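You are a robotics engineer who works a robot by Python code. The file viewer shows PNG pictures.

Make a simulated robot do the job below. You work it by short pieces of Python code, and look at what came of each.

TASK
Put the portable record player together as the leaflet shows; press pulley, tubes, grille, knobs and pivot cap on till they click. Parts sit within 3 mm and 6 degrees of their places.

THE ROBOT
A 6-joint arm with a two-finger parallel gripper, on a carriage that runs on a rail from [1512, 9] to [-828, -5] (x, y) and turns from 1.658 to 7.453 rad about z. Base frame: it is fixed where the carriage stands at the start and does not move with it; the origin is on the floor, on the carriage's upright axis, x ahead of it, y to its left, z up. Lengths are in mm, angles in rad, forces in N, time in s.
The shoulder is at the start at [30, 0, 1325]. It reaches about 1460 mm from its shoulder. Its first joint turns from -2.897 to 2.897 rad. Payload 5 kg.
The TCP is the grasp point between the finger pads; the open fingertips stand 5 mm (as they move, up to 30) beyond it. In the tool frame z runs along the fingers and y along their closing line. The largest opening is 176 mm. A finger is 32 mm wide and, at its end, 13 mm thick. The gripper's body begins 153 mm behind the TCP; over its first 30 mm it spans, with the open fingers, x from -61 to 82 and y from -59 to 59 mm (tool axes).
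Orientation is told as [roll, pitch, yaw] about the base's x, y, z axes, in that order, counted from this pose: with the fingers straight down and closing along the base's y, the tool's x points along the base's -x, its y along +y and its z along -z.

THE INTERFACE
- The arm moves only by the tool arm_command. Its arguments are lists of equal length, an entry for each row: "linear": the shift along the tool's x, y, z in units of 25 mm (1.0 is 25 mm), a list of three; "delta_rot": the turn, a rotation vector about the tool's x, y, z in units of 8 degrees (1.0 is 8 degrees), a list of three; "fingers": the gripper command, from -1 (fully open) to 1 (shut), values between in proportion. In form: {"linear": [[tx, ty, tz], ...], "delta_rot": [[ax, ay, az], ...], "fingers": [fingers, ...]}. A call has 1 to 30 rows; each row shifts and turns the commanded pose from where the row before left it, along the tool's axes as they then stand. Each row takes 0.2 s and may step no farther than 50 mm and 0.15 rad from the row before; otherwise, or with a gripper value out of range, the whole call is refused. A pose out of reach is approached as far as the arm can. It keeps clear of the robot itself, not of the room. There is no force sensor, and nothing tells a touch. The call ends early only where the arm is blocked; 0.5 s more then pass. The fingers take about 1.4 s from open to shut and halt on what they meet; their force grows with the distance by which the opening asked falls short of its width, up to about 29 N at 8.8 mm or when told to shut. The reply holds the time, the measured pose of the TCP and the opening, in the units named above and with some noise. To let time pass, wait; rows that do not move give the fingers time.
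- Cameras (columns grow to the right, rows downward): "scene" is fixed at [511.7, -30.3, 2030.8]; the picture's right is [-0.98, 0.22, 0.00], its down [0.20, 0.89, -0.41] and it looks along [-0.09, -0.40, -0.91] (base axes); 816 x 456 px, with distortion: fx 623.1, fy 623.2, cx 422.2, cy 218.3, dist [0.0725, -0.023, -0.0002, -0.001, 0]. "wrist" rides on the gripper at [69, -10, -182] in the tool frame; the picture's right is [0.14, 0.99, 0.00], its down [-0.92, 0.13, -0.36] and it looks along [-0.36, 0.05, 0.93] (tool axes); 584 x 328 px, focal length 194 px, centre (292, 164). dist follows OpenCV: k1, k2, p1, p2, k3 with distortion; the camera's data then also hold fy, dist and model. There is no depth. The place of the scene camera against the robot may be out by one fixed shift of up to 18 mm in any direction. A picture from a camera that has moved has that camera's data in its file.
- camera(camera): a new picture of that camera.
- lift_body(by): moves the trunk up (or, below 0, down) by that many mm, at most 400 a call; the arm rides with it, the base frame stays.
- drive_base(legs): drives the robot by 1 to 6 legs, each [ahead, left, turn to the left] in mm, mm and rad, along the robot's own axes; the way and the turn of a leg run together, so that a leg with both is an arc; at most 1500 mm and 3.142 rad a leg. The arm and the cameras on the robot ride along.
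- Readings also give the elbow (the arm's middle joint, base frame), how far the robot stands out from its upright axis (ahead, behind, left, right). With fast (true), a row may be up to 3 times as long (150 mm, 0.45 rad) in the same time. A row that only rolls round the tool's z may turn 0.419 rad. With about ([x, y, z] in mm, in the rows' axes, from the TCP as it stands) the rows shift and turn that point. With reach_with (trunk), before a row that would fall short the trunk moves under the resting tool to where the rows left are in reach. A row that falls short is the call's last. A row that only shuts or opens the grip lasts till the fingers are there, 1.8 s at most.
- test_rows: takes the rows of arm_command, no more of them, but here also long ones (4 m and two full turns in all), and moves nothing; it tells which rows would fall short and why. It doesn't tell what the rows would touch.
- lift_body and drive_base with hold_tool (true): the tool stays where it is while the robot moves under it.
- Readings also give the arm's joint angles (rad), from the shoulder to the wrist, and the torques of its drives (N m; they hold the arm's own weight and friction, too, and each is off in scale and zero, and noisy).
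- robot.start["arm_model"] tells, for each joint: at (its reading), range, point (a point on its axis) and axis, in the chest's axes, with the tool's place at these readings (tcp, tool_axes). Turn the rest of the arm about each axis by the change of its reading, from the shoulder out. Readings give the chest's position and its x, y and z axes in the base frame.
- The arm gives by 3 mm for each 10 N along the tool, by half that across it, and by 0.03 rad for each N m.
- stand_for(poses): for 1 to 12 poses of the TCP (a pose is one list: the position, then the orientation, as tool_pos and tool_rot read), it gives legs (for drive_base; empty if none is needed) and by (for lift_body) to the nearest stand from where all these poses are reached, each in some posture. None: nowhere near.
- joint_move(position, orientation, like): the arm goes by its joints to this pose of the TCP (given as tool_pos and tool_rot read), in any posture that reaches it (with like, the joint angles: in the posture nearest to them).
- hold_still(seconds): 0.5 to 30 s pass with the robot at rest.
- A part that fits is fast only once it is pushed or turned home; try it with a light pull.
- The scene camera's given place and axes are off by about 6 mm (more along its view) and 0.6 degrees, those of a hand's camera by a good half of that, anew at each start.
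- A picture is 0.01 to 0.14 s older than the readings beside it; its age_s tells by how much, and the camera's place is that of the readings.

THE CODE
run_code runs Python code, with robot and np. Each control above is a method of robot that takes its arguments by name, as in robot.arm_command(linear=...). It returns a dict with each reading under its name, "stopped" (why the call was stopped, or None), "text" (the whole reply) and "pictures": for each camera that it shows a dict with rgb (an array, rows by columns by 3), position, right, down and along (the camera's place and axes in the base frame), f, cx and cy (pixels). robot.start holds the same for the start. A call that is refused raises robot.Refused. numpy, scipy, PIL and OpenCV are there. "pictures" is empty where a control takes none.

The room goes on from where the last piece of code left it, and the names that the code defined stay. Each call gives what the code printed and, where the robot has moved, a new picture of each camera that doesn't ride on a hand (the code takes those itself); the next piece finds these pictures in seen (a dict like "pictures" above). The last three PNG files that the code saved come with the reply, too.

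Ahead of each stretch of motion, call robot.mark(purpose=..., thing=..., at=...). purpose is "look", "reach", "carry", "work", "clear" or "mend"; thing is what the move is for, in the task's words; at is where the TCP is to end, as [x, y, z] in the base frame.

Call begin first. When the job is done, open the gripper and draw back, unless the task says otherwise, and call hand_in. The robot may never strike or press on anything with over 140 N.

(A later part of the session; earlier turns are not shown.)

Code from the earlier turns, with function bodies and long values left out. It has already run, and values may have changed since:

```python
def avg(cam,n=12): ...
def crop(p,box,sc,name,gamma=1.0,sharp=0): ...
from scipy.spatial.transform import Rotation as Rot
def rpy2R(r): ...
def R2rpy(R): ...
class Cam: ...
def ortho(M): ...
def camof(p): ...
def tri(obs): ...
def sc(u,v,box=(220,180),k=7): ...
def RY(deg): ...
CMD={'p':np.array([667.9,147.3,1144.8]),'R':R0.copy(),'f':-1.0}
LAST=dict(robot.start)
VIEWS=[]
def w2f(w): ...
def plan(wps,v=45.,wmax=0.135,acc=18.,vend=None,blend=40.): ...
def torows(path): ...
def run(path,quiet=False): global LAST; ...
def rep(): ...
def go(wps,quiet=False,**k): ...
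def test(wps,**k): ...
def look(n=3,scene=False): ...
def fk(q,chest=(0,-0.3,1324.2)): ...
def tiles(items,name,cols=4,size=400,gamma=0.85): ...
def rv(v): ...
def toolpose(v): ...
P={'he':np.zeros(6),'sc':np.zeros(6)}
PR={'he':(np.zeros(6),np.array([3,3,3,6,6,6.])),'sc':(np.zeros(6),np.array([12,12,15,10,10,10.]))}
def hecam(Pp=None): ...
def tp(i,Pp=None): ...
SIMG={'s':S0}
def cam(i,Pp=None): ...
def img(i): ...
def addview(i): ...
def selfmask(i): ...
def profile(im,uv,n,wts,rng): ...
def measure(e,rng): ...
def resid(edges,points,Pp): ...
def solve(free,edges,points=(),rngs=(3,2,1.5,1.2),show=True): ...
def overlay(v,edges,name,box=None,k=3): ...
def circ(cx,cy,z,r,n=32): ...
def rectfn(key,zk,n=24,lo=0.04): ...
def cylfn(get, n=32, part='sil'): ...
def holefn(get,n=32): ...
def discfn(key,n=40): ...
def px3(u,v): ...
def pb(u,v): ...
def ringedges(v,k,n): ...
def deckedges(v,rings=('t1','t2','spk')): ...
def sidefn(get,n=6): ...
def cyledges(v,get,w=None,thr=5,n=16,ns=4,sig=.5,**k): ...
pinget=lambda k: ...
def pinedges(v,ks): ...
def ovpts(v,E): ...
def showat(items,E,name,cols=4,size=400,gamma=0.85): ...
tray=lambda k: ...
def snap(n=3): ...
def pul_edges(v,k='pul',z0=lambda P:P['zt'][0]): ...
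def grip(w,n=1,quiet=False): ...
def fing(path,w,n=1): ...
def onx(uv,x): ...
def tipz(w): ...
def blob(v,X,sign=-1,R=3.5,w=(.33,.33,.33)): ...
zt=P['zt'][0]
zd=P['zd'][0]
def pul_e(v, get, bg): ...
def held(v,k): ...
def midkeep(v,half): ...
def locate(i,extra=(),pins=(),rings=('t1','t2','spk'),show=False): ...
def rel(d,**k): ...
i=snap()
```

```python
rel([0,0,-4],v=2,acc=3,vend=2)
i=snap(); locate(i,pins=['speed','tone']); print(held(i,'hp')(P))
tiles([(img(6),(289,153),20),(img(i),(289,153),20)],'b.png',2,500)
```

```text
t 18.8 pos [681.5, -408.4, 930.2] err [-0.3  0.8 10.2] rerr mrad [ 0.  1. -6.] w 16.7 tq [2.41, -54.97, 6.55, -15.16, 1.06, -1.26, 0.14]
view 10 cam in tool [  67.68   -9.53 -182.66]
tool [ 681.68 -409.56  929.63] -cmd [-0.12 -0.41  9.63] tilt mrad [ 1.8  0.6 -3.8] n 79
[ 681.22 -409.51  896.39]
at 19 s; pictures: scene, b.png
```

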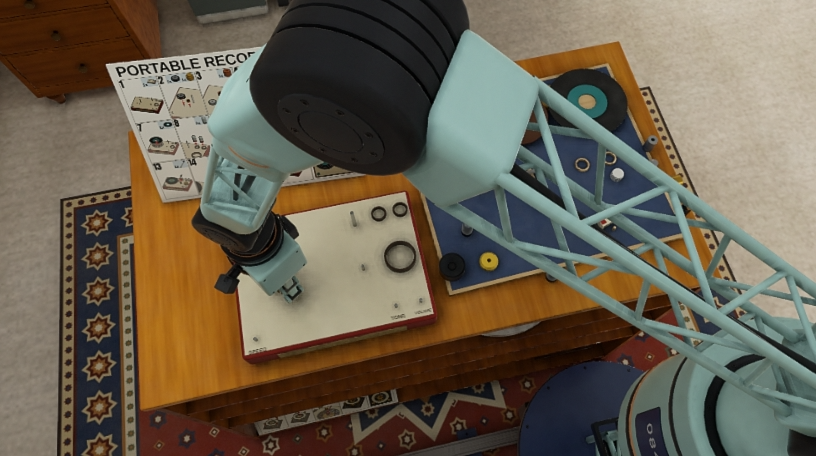

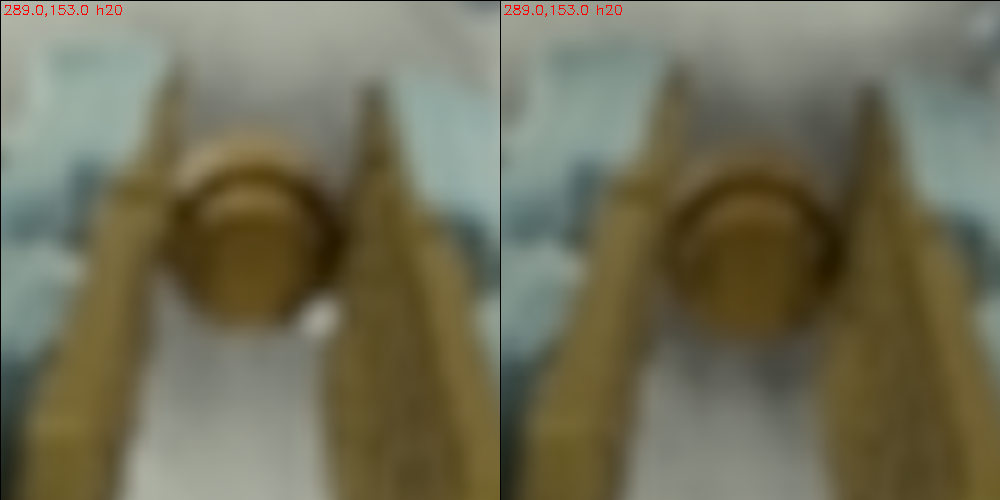

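```python
go([([681.7,-409.3,933.0],)],v=5,acc=4,vend=2)
i=snap(); locate(i,pins=['speed','tone']); print(held(i,'hp')(P))
tiles([(img(6),(289,153),20),(img(i),(289,153),20)],'b.png',2,500)
```

```text
t 20.1 pos [681.6, -408.6, 934.2] err [-0.1  0.7  1.2] rerr mrad [ 2.  1. -6.] w 16.7 tq [3.0, -69.13, 6.36, -15.64, 0.23, 0.07, 0.77]
view 11 cam in tool [  68.     -8.3  -182.68]
tool [ 682.01 -409.6   934.35] -cmd [ 0.31 -0.3   1.35] tilt mrad [ 1.1 -0.1 -4.8] n 79
[ 681.57 -409.57  901.11]
at 20 s; pictures: scene, b.png
```

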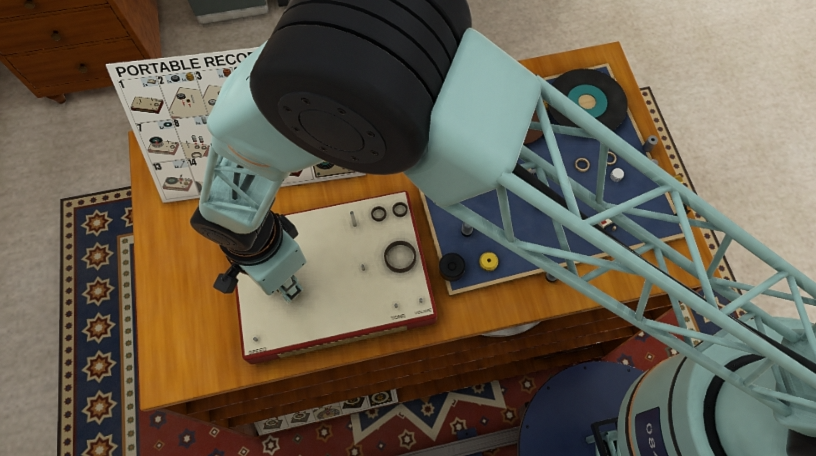

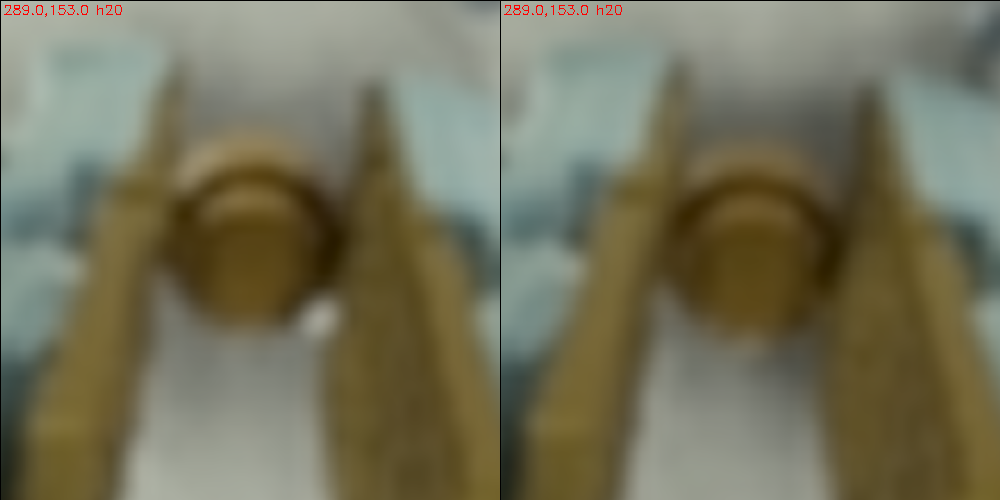

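```python
rel([0,0,5.5],v=3,acc=3,vend=2)
i=snap(); locate(i,pins=['speed','tone']); print(held(i,'hp')(P))
tiles([(img(j),(289,153),14) for j in range(5,13)],'b.png',4,450,0.7)
for j in range(6,13):
    v=VIEWS[j]; print(j,v['cmd']['p'][2],fk(v['rd']['joint angles'],v['rd']['chest position'])[0],v['rd']['tool_pos'],v['rd']['chest position'],v['rd']['joint torques'])
```

```text
t 20.8 pos [681.1, -408.6, 939.1] err [-0.6  0.7  0.6] rerr mrad [ 1. -1. -6.] w 16.7 tq [2.49, -69.63, 6.38, -16.27, 0.46, 0.1, 0.67]
view 12 cam in tool [  68.68   -9.4  -182.93]
tool [ 681.96 -409.73  938.69] -cmd [ 0.26 -0.43  0.19] tilt mrad [ 0.4 -1.8 -4.7] n 79
[ 681.58 -409.73  905.45]
6 946.0 [ 679.74 -410.48  944.95] [680.6, -410.8, 945.4] [0.0, -0.3, 1324.2] [3.9, -71.14, 7.38, -15.75, 0.37, 0.19, 0.47]
7 942.0 [ 680.77 -408.01  941.  ] [681.1, -409.2, 942.2] [0.1, -0.4, 1324.1] [3.73, -71.24, 6.74, -15.35, 0.5, 0.01, 0.54]
8 935.0 [ 681.78 -409.39  935.57] [682.3, -409.6, 937.6] [-0.1, -0.4, 1324.0] [1.62, -70.78, 7.27, -17.92, 0.53, -0.66, 0.57]
9 924.0 [ 679.77 -408.22  931.38] [680.7, -409.6, 931.0] [-1.3, 1.3, 1325.2] [0.59, -60.98, 7.2, -15.14, -0.19, -1.39, 1.34]
10 920.0 [ 679.77 -408.25  929.84] [681.5, -408.4, 930.2] [-1.4, 1.5, 1325.2] [2.41, -54.97, 6.55, -15.16, 1.06, -1.26, 0.14]
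11 933.0 [ 680.54 -407.37  933.95] [681.6, -408.6, 934.2] [-1.1, 0.7, 1324.6] [3.0, -69.13, 6.36, -15.64, 0.23, 0.07, 0.77]
12 938.5 [ 680.2  -408.97  938.98] [681.1, -408.6, 939.1] [-1.1, 0.7, 1324.7] [2.49, -69.63, 6.38, -16.27, 0.46, 0.1, 0.67]
at 21 s; pictures: scene, b.png
```

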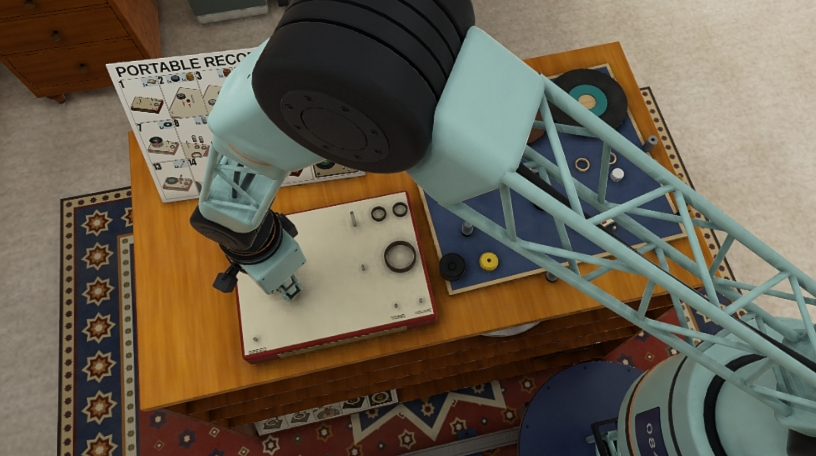

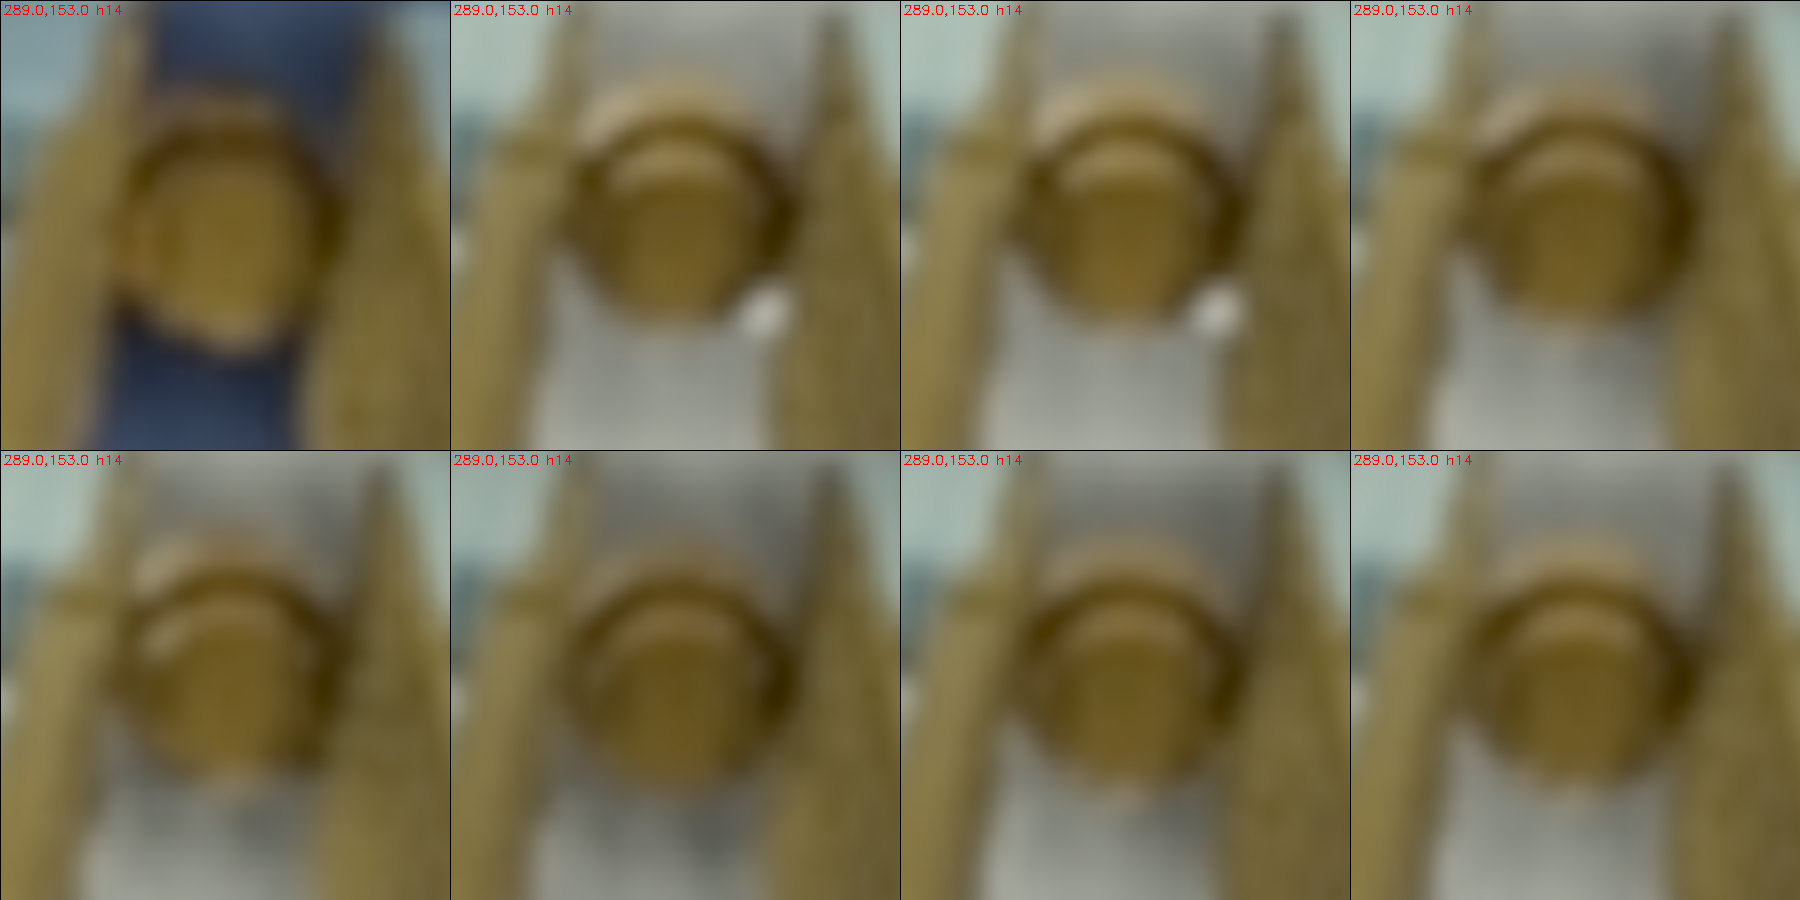

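```python
robot.mark(purpose='mend',thing='pulley',at=[681.5,-409.3,930])
go([([681.6,-409.3,955],)],v=10,acc=6)
i=snap(5); locate(i,pins=['speed','tone']); print(held(i,'hp')(P))
P['hp2']=P['hp'].copy(); PR['hp2']=(P['hp']*[1,0,1],np.array([3,.5,.1]))
lo,hi=pul_e(i,held(i,'hp2'),1)
E6=[dict(v=i,fn=cylfn(lo,40),w=(0,-.3,-.7),thr=6,nomask=True,keep=lambda uv,X:midkeep(i,6)(uv,X)&(X[:,2]<X[:,2].min()+1)),dict(v=i,fn=cylfn(hi,32,'far'),w=(0,-.3,-.7),thr=6,nomask=True,keep=midkeep(i,4.5))]
solve(['hp2'],E6,rngs=(1.5,1.2,1))
tiles([(img(6),(289,150),18),(img(i),(289,150),18),(img(i),(289,150),18,ovpts(i,E6+pinedges(i,['pulp'])))],'b.png',3,600,0.7)
```

```text
t 21.7 pos [681.2, -410.2, 955.8] err [-0.4 -0.9  0.8] rerr mrad [ 1. -1. -6.] w 16.7 tq [3.51, -68.77, 6.71, -16.44, 0.48, 0.03, 0.53]
view 13 cam in tool [  69.74   -8.46 -182.63]
tool [ 682.28 -409.98  955.86] -cmd [ 0.68 -0.68  0.86] tilt mrad [ 1.1 -1.  -4.7] n 75
[ 681.87 -409.95  922.62]
n 8 med|r| 0.15
  hp2 [-1.17 -0.14 33.24] +- [0.24 0.36 0.1 ]
at 22 s; pictures: scene, b.png
```

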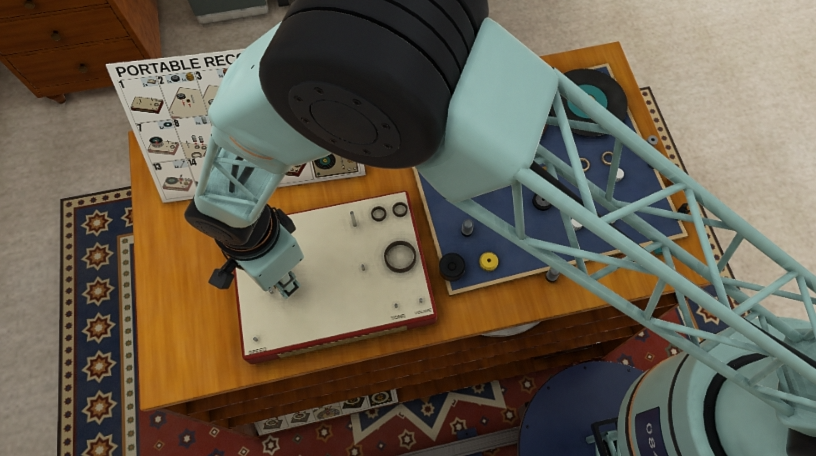

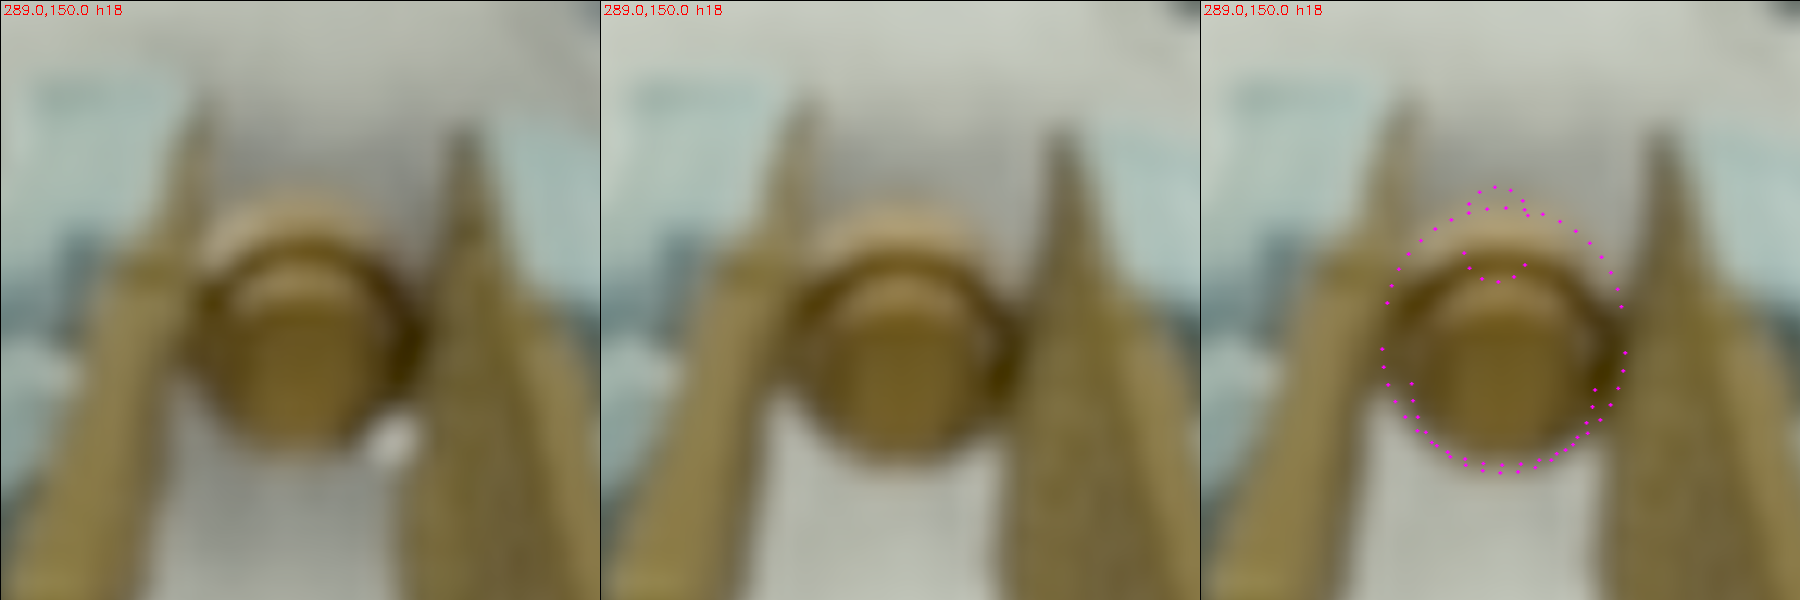

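```python
go([([681.3,-409.1,942],),([681.3,-409.1,929.5],)],v=5,acc=4,vend=2.5,blend=2)
i=snap(); locate(i,pins=['speed','tone'])
grip(24)
go([([681.3,-409.1,935.0],)],v=5,acc=5)
i=snap(5); locate(i,pins=['speed','tone'])
P['zp']=np.array([zd]); lo,hi=pul_e(i,lambda P:(P['pulp'][0],P['pulp'][1],P['zp'][0]),1)
E6=[dict(v=i,fn=cylfn(lo,40),w=(0,-.3,-.7),thr=6,nomask=True,keep=lambda uv,X:midkeep(i,7)(uv,X)&(X[:,2]<X[:,2].min()+1)),dict(v=i,fn=cylfn(hi,32,'far'),w=(0,-.3,-.7),thr=6,nomask=True,keep=midkeep(i,4.5))]
solve(['zp'],E6,rngs=(1.5,1.2,1))
tiles([(img(i-1),(289,150),18),(img(i),(289,150),18),(img(i),(289,150),18,ovpts(i,E6))],'b.png',3,600,0.7)
```

```text
t 23.1 pos [681.8, -408.5, 931.0] err [0.5 0.6 1.5] rerr mrad [ 2.  1. -6.] w 16.7 tq [1.78, -70.03, 6.02, -15.47, 0.4, -0.09, 0.69]
view 14 cam in tool [  68.25   -8.85 -181.88]
tool [ 682.05 -409.86  930.53] -cmd [ 0.75 -0.76  1.03] tilt mrad [ 1.8  0.8 -4.7] n 79
t 23.7 pos [681.8, -408.5, 930.8] err [0.5 0.6 1.3] rerr mrad [0. 0. 1.] w 23.6 tq [3.18, -68.64, 6.64, -14.8, 0.31, -0.09, 0.64]
t 24.5 pos [680.6, -408.1, 934.7] err [-0.7  1.  -0.3] rerr mrad [ 1. -2. -1.] w 23.6 tq [3.18, -70.63, 6.99, -15.79, 0.4, 0.31, 0.7]
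view 15 cam in tool [  69.13   -6.87 -183.66]
tool [ 681.91 -409.7   934.87] -cmd [ 0.61 -0.6  -0.13] tilt mrad [ 0.7 -1.7  0.3] n 79
n 14 med|r| 0.32
  zp [900.16] +- [0.56]
at 25 s; pictures: scene, b.png
```

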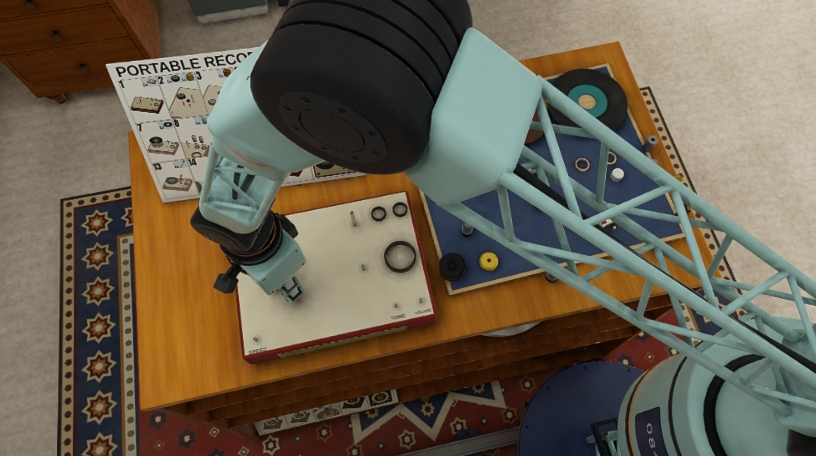

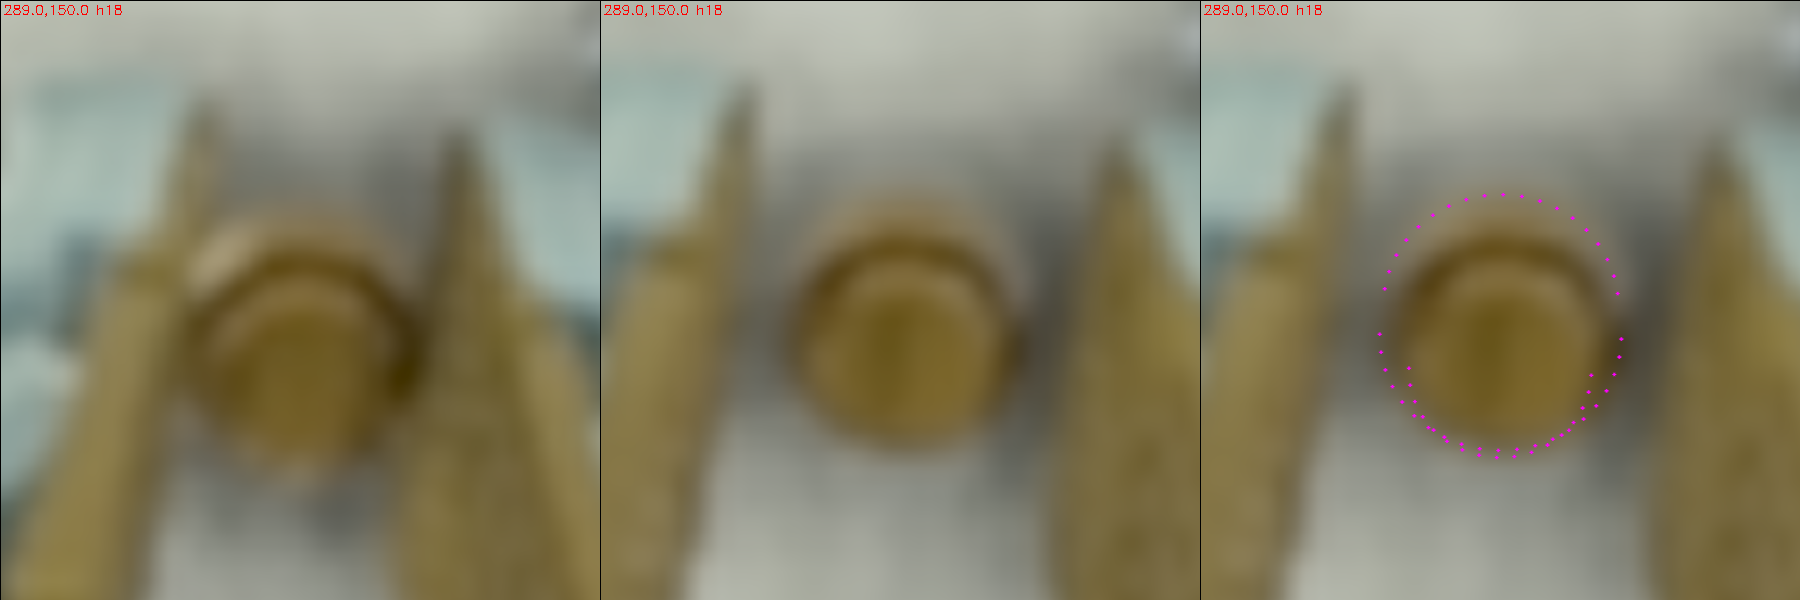

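```python
run(fing(plan([([681.0,-409.0,938.7],)],v=5,acc=5),0))
def zread(i):
    E=deckedges(i)+pinedges(i,['speed','tone']); solve(['v%d'%i],E,rngs=(2.5,1.5,1.2),show=False); return tp(i)[0]
i=snap(); print(zread(i)); i0=i
robot.mark(purpose='work',thing='pulley',at=[681.3,-409.4,933])
for z in (934,930,926,922):
    go([([681.0,-409.0,z],)],v=2.5,acc=3,vend=2); i=snap(); print(z,zread(i))
tiles([(img(j),(289,150),16) for j in range(i0-1,i+1)],'b.png',3,500,0.7)
```

```text
t 25.5 pos [680.0, -407.9, 939.4] err [-1.   1.1  0.7] rerr mrad [ 2.  1. -1.] w 14.5 tq [2.26, -68.17, 6.74, -16.46, 0.35, -0.16, 0.62]
view 16 cam in tool [  69.34   -6.84 -183.19]
[ 681.71 -409.26  939.34]
t 26.2 pos [680.0, -407.9, 938.9] err [-1.   1.1  4.9] rerr mrad [-2. -1. -1.] w 14.5 tq [4.59, -62.06, 6.47, -14.69, 0.56, -0.4, 0.46]
view 17 cam in tool [  70.37   -6.74 -182.91]
934 [ 681.66 -409.2   938.84]
t 26.8 pos [681.4, -407.6, 939.8] err [0.4 1.4 9.8] rerr mrad [-3. -4.  1.] w 14.5 tq [3.36, -53.5, 6.8, -12.97, 0.38, -0.66, 0.64]
view 18 cam in tool [  69.12   -8.13 -181.31]
930 [ 681.66 -409.2   938.88]
t 27.4 pos [681.2, -407.5, 939.5] err [ 0.2  1.5 13.5] rerr mrad [ -8. -10.  -1.] w 14.5 tq [4.93, -43.6, 6.04, -8.09, 0.26, -0.12, 0.69]
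view 19 cam in tool [  69.01   -8.26 -182.34]
926 [ 681.46 -409.04  938.69]
t 28.0 pos [681.4, -407.5, 939.4] err [ 0.4  1.5 17.4] rerr mrad [-7. -1.  1.] w 14.5 tq [7.21, -38.65, 7.17, -9.89, 1.14, -1.33, -0.42]
view 20 cam in tool [  67.75   -8.67 -183.37]
922 [ 681.74 -409.01  938.54]
at 28 s; pictures: scene, b.png
```

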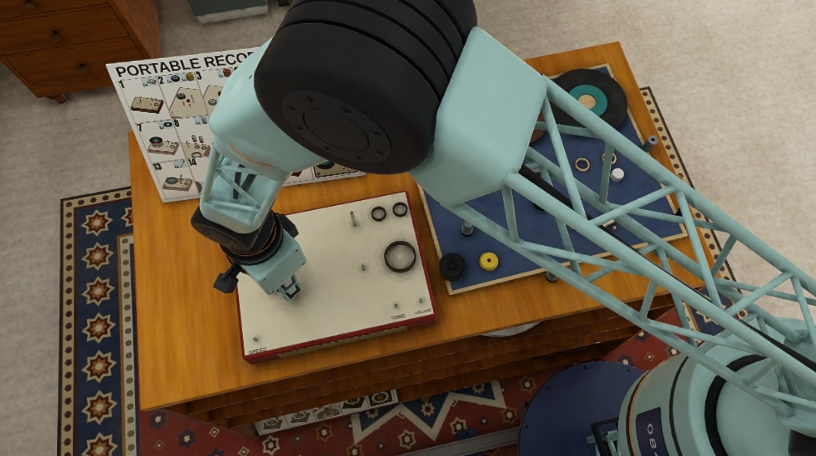

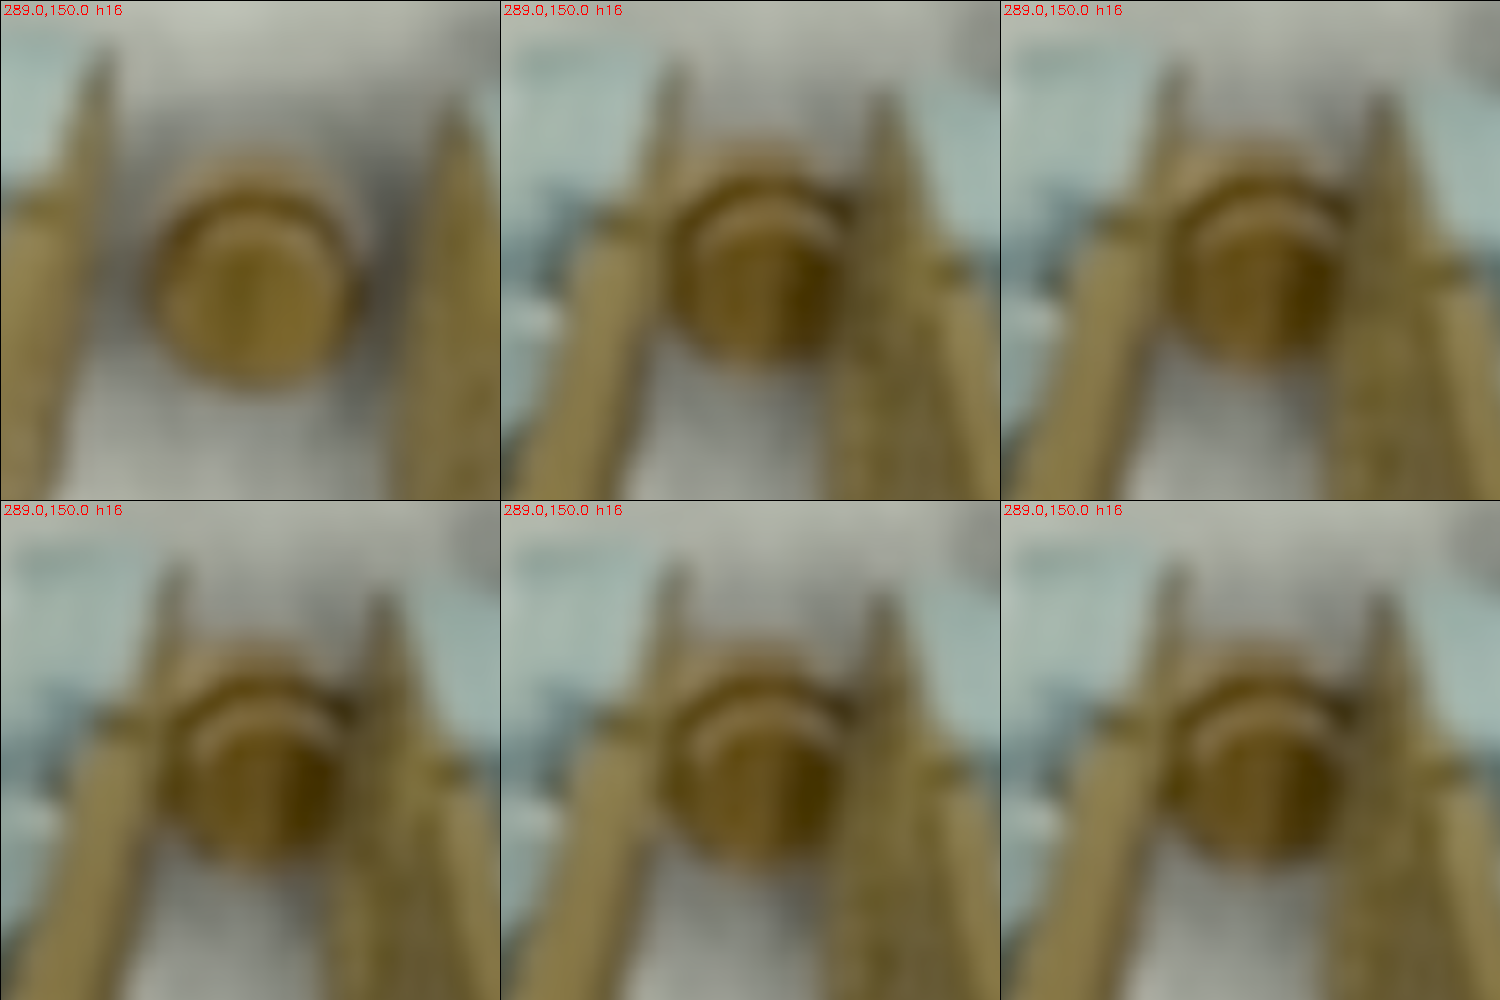

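```python
go([([681.0,-409.0,940.3],)],v=6,acc=4,vend=1.5); i=snap(); print(zread(i))
tiles([(img(j),(289,150),16) for j in (16,20,i)],'b.png',3,500,0.7)
```

```text
t 29.1 pos [681.5, -407.8, 940.1] err [ 0.5  1.2 -0.2] rerr mrad [ 0. -2. -1.] w 11.7 tq [2.34, -71.75, 6.27, -15.81, 0.52, 0.14, 0.71]
view 21 cam in tool [  67.6    -7.11 -181.57]
[ 681.76 -409.45  939.25]
at 29 s; pictures: scene, b.png
```

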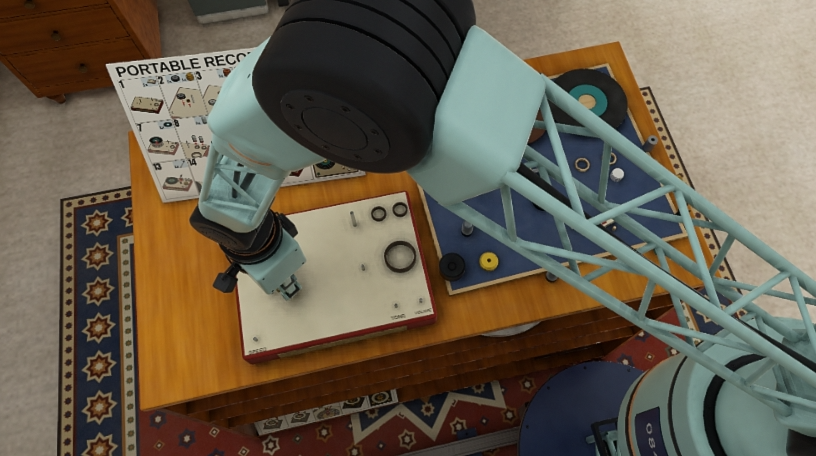

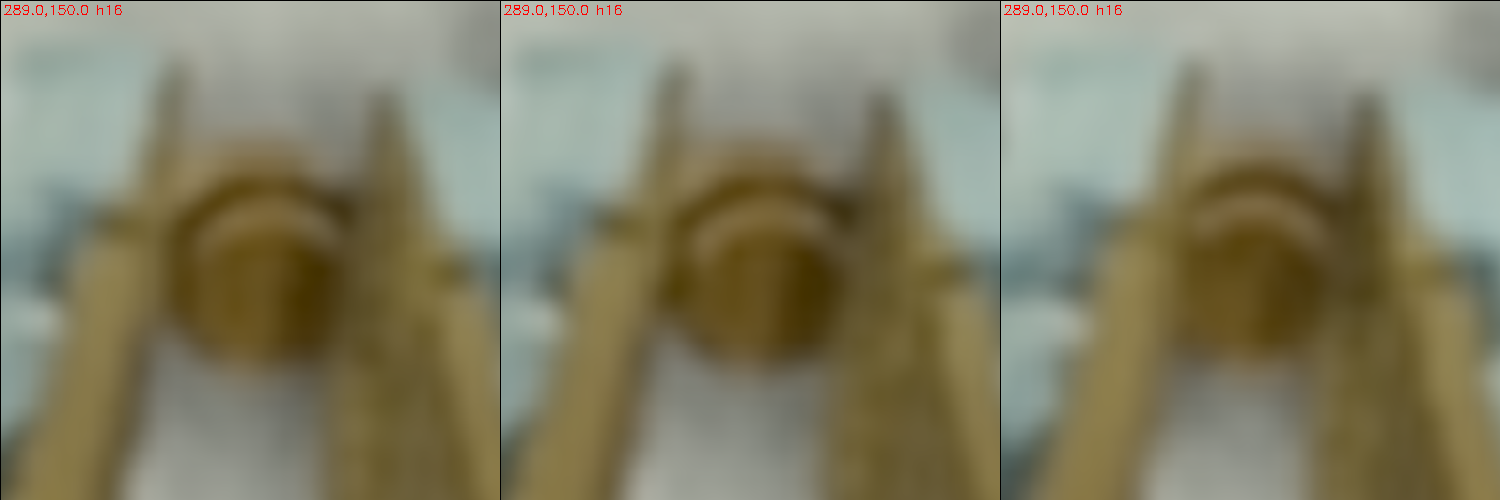

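```python
go([([681.0,-409.0,942.0],)],v=2,acc=4,vend=1.5); i=snap(); print(zread(i))
tiles([(img(j),(289,150),16) for j in (i-1,i)],'b.png',2,500,0.7)
```

```text
t 29.6 pos [681.5, -407.7, 940.2] err [ 0.5  1.3 -1.8] rerr mrad [-1. -1. -1.] w 11.7 tq [2.9, -74.23, 5.91, -15.58, 0.37, 0.05, 0.56]
view 22 cam in tool [  67.21   -6.89 -181.61]
[ 681.82 -409.4   939.24]
at 30 s; pictures: scene, b.png
```

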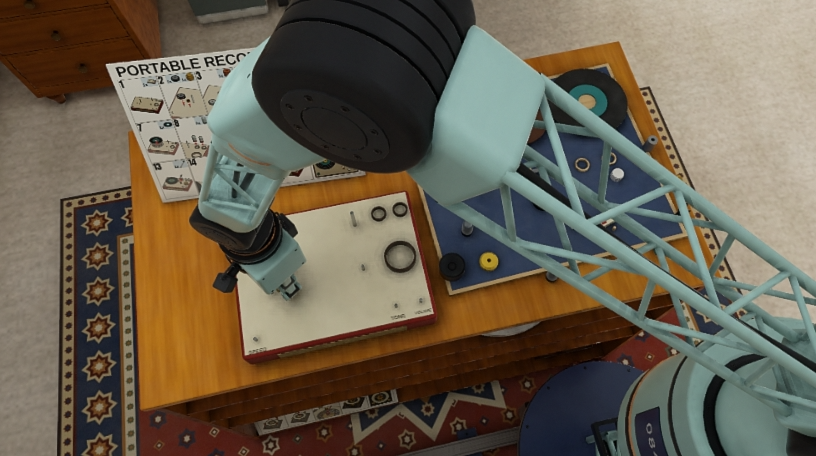

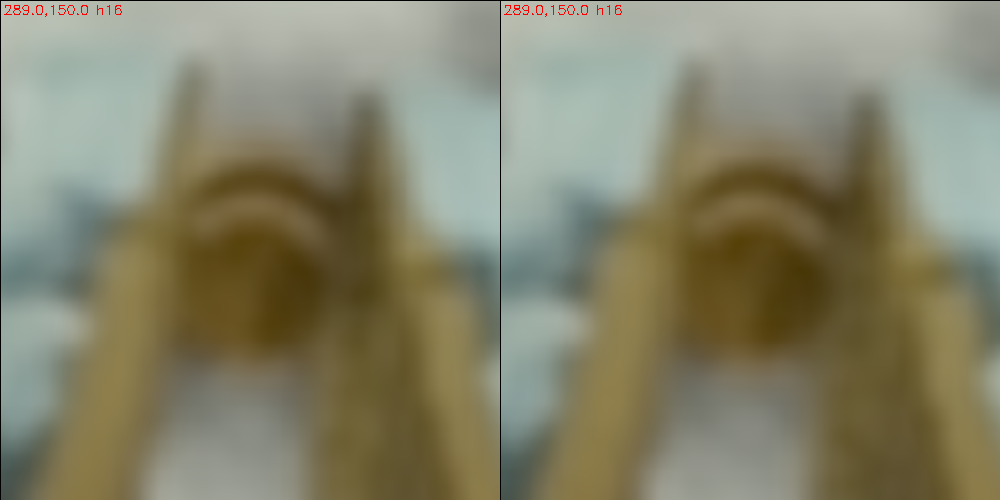

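```python
robot.mark(purpose='clear',thing='pulley',at=[681,-409,985])
p0=np.array([681.0,-409.0,939.2]); R_=CMD['R']
run([(p0,R_,w2f(8)),(p0,R_,w2f(26))]+[(p0,R_,w2f(26))],quiet=True)
go([([681,-409,975],None,30)],v=25,quiet=True)
i=snap(); locate(i,pins=['speed','tone','idlp','spindle']); iP=i
SIMG['s1']=avg('scene',3)
print('armhub',tri([(cam('s'),pb(453,660)),(cam(2),px3(490,460)),(cam(4),px3(1100,554))]))
print('armtip',tri([(cam('s'),pb(803,586)),(cam(2),px3(226,456)),(cam(3),px3(800,667))]))
print('armend',tri([(cam('s'),pb(361,688)),(cam(2),px3(566,457)),(cam(4),px3(1162,477))]))
P['idl']=np.array([148.,-504.5,10,20.3]); P['idlh']=np.array([14.,15.5]); E=[]
for v in('s',2,4):
    E+=cyledges(v,tray('idl'),w=(0,-.3,-.7),thr=6,n=32,nomask=True)
    E.append(dict(v=v,fn=cylfn(lambda P:(P['idl'][0],P['idl'][1],0,P['zt'][0]+P['idlh'][0],P['idlh'][1]),24,'top'),w=(.3,.3,.3),thr=8,nomask=True))
solve(['idl','idlh'],E,[(v,lambda P:np.r_[P['idl'][:2],P['zt'][0]+P['idlh'][0]],blob(v,P['x_idl'],R=2.5),0.25) for v in('s',2,4)])
showat([(v,[*P['idl'][:2],zt+7],22) for v in('s',2,4)]+[(i,[*P['pulp'][:2],zd+7],22)],E,'a.png',4,450,0.6)
```

```text
view 23 cam in tool [  68.58   -9.1  -183.27]
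tool [ 681.13 -410.57  974.99] -cmd [ 0.13 -1.57 -0.01] tilt mrad [ 0.7 -1.8  0.2] n 89
armhub (array([ 266.96, -564.72,  871.09]), [array([-0.03,  0.13]), array([ 0.06, -0.01]), array([0.07, 0.26])])
armtip (array([ 114.02, -570.5 ,  865.1 ]), [array([-0.19, -0.19]), array([ 0.36, -0.32]), array([-0.28,  0.32])])
armend (array([ 305.7 , -564.  ,  863.39]), [array([0.06, 0.06]), array([-0.05,  0.17]), array([-0.  , -0.19])])
n 197 med|r| 0.3
  idl [ 147.36 -504.76   11.03   20.51] +- [0.18 0.11 0.39 0.12]
  idlh [12.18 16.22] +- [0.28 0.11]
at 32 s; pictures: scene, a.png
```

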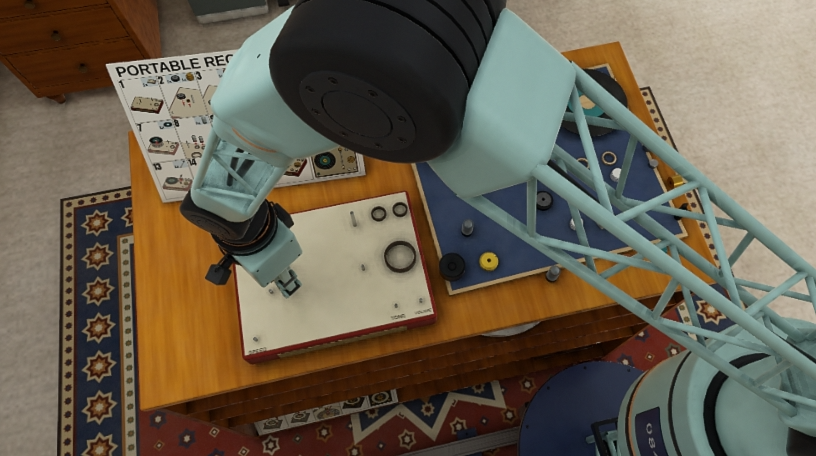

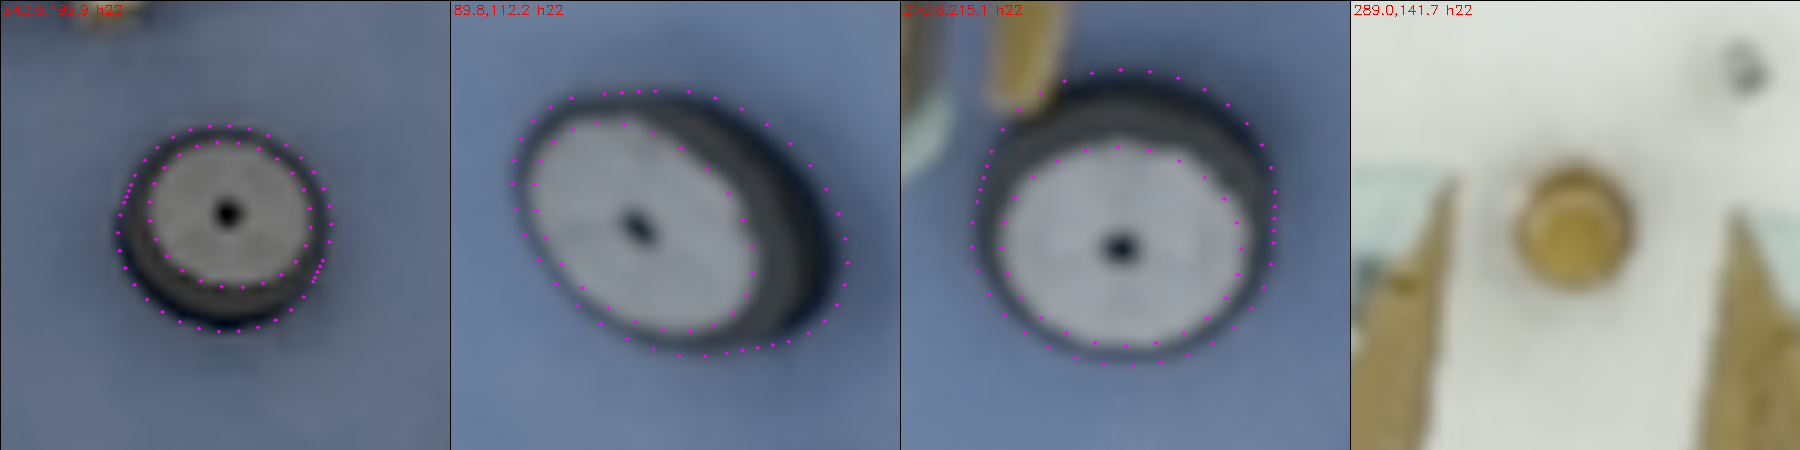

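```python
robot.mark(purpose='reach',thing='idler wheel',at=[147.4,-504.8,878])
go([([650,-412,995],None,32),([230,-490,975],RY(-125),54),([147.4,-504.8,940],RY(-125),54),([147.4,-504.8,898],)])
i=snap(); iH=i
def trayedges(v): return [dict(v=v,fn=rectfn('trin','ztr',40),w=(-.8,0,.5),thr=10,sig=.5)]
locate(i,extra=trayedges(i))
def idl_e(v,get):  # get -> centre of underside
    return cyledges(v,lambda P:(get(P)[0],get(P)[1],get(P)[2],get(P)[2]+P['idl'][2],P['idl'][3]),w=(0,-.3,-.7),thr=6,n=32,nomask=True)[:1]+[dict(v=v,fn=cylfn(lambda P:(get(P)[0],get(P)[1],0,get(P)[2]+P['idlh'][0],P['idlh'][1]),32,'top'),w=(.3,.3,.3),thr=8,nomask=True)]
P['w']=P['idl'][:2].copy(); E=idl_e(i,lambda P:np.r_[P['w'],zt]); solve(['w'],E[1:])
crop(VIEWS[i],(0,0,584,328),3,'a.png',0.9); showat([(i,[*P['w'],zt+7],30)],E,'b.png',1,600,0.7)
S_=avg('scene',4); SIMG['s2']=S_
P['zp']=np.array([zd]); E=[]
for v in('s2',iP):
    lo,hi=pul_e(v,lambda P:(P['pulp'][0],P['pulp'][1],P['zp'][0]),1); E+=cyledges(v,lo,w=(0,-.3,-.7),thr=6,nomask=True)
showat([(v,[*P['pulp'][:2],zd+7],12) for v in('s2',iP)],E,'c.png',2,500)
```

```text
t 35.4 pos [147.8, -504.0, 898.6] err [0.4 0.8 0.6] rerr mrad [1. 3. 1.] w 53.6 tq [3.18, -58.09, 6.46, -2.99, 0.43, 0.01, 0.68]
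view 24 cam in tool [  67.43   -8.9  -183.44]
tool [ 147.82 -504.56  898.77] -cmd [0.42 0.24 0.77] tilt mrad [1.5 3.2 1.7] n 54
n 32 med|r| 0.16
  w [ 148.41 -504.83] +- [0.16 0.16]
at 35 s; pictures: scene, a.png, b.png, c.png
```

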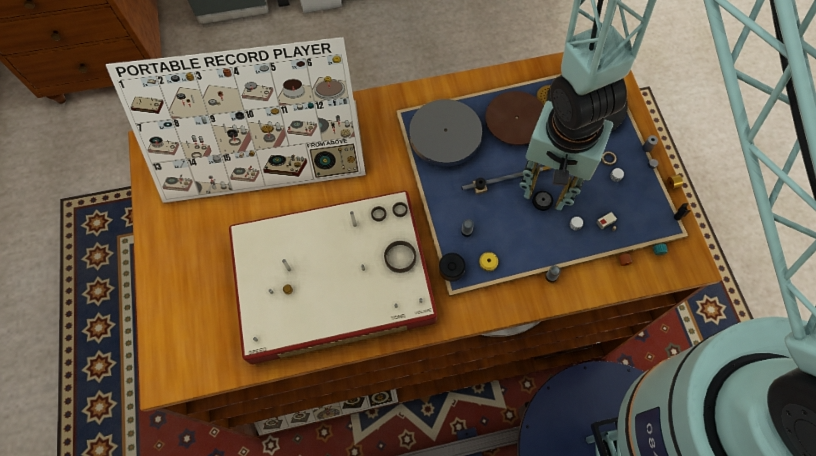

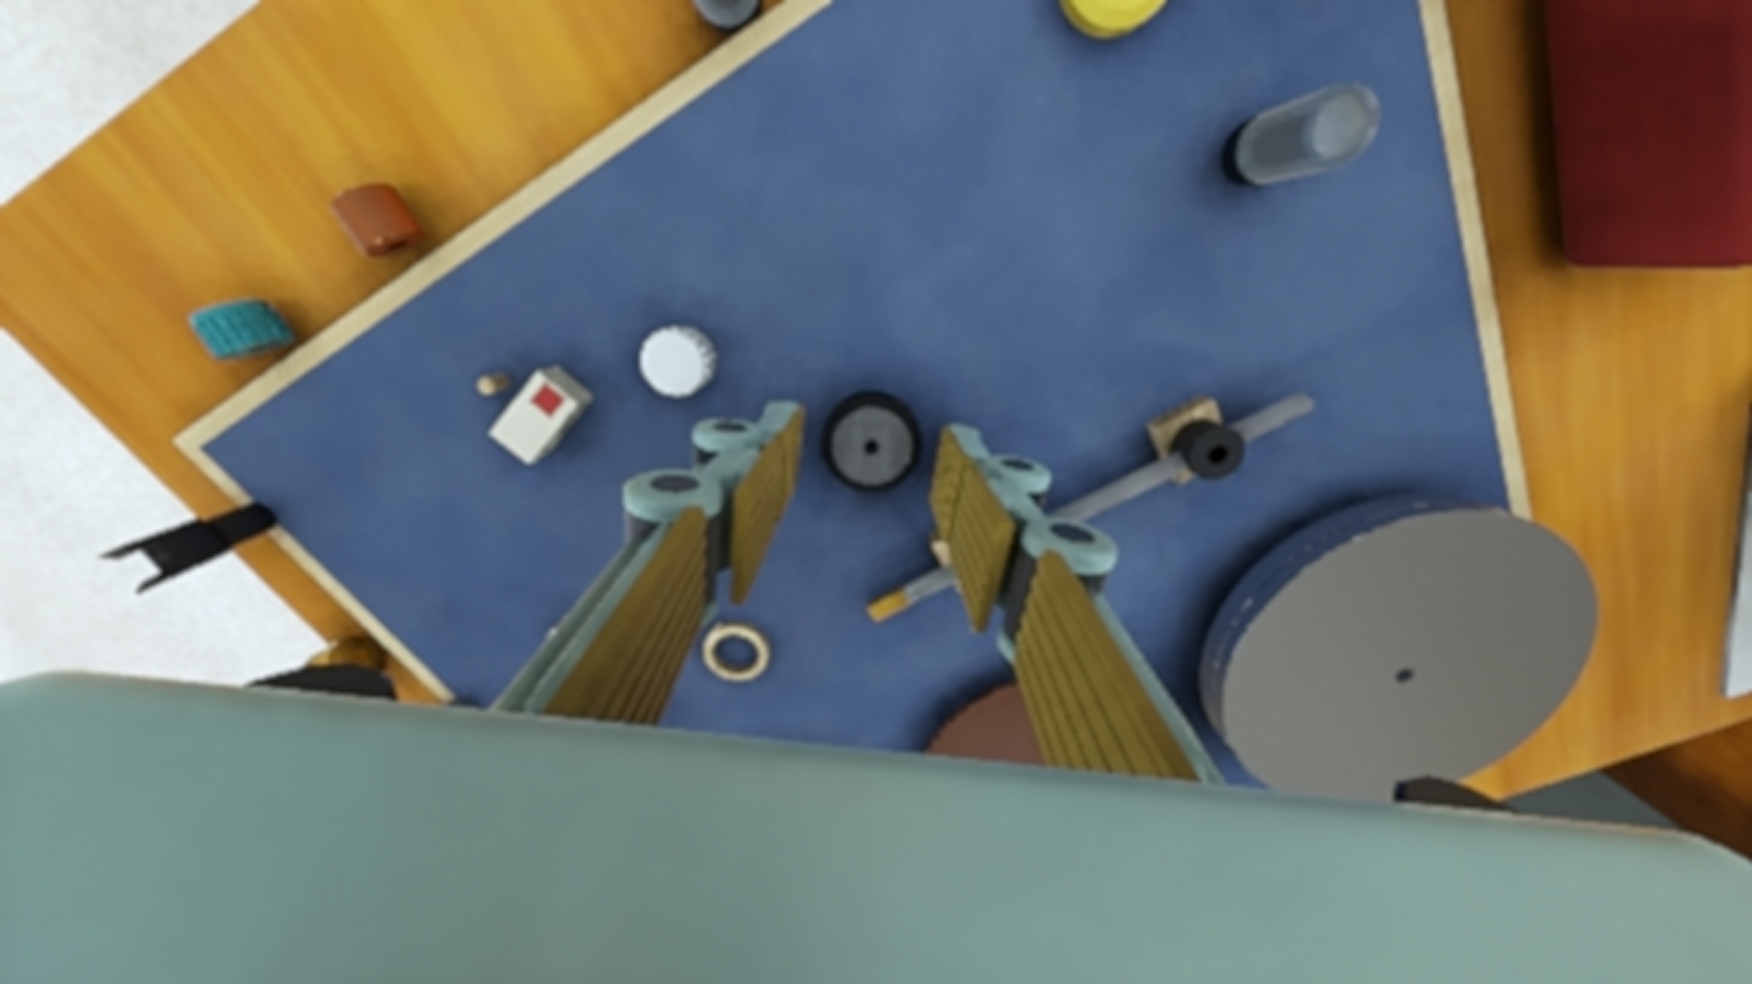

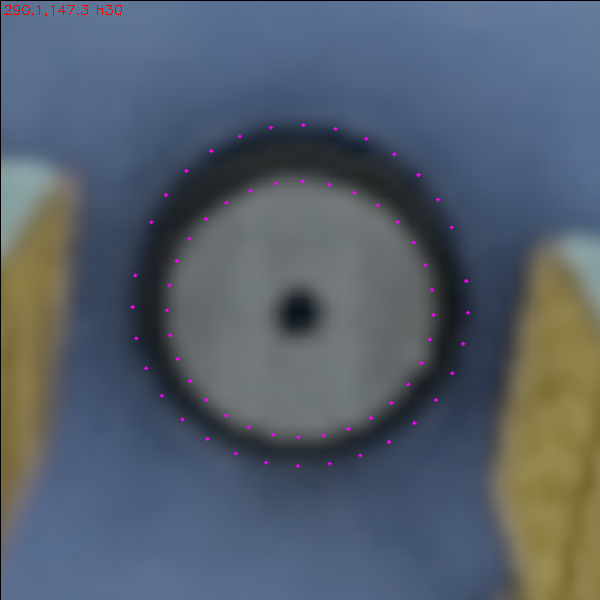

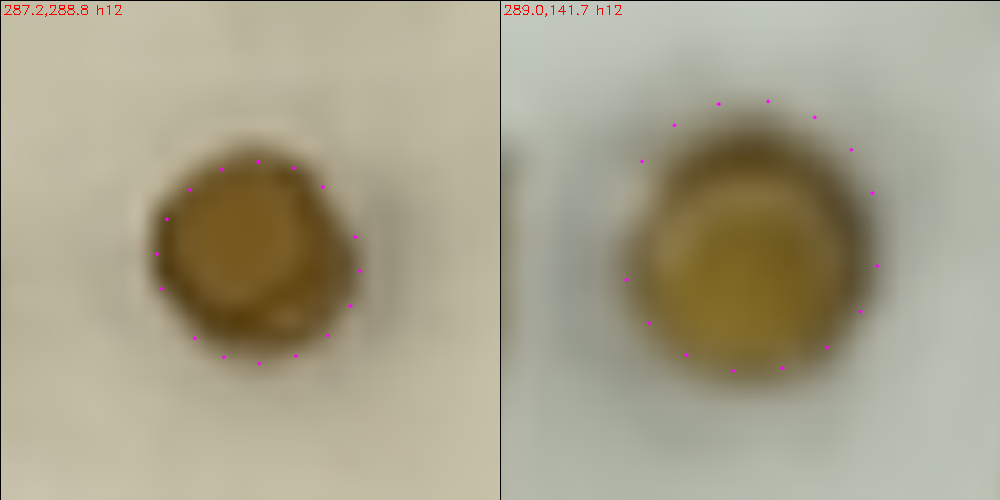

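```python
run(fing(plan([([148.0,-505.0,877.8],)],v=10,acc=8,vend=4),0))
i=snap(); locate(i,extra=trayedges(i)); iG=i
P['w']=np.array([148.4,-504.8]); E=idl_e(i,lambda P:np.r_[P['w'],zt]); solve(['w'],E[1:])
p_,R_=tp(i); P['h']=R_.T@(np.r_[P['w'],zt]-p_); print('in hand',P['h'])
if LAST['width']>36:
    robot.mark(purpose='carry',thing='idler wheel',at=[711.8,-412.2,930])
    Rt=RY(-170); tgt=np.r_[P['idlp'][:2],zd+13.5+3]-Rt@P['h']; print(tgt)
    go([([150,-504,950],),([250,-485,990],),([680,-412,995],Rt),(np.r_[tgt[:2],975],),(tgt,)])
    i=snap(); locate(i,pins=['speed','tone'])
    PR['h']=(P['h'].copy(),np.array([3,3,.1])); E=idl_e(i,held(i,'h')); solve(['h'],E[1:]); print(held(i,'h')(P),P['idlp'])
    showat([(i,held(i,'h')(P)+[0,0,7],40)],E,'b.png',1,600,0.7)
```

```text
t 37.4 pos [148.6, -505.4, 879.8] err [ 0.6 -0.4  2. ] rerr mrad [-1.  1.  3.] w 42.2 tq [3.7, -53.56, 6.26, -3.12, 0.43, 0.28, 0.67]
view 25 cam in tool [  68.65   -8.08 -182.27]
tool [ 148.37 -505.38  879.29] -cmd [ 0.37 -0.38  1.49] tilt mrad [-0.6  2.4  2.9] n 50
n 32 med|r| 0.3
  w [ 148.63 -504.97] +- [0.15 0.15]
in hand [ 0.55  0.04 33.65]
[ 711.2  -412.21  946.97]
t 41.4 pos [711.7, -410.4, 948.1] err [0.5 1.8 1.1] rerr mrad [ 3. -1. -1.] w 42.2 tq [4.91, -72.59, 6.57, -17.19, 0.58, 0.22, 0.63]
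view 26 cam in tool [  68.91   -8.73 -182.54]
tool [ 712.02 -412.21  947.96] -cmd [0.82 0.01 1.  ] tilt mrad [ 2.9 -2.2  0.6] n 64
n 32 med|r| 0.45
  h [ 0.43  0.02 33.64] +- [0.16 0.15 0.1 ]
[ 712.52 -412.06  914.33] [ 711.75 -412.15   13.45    2.56]
at 41 s; pictures: scene, b.png
```

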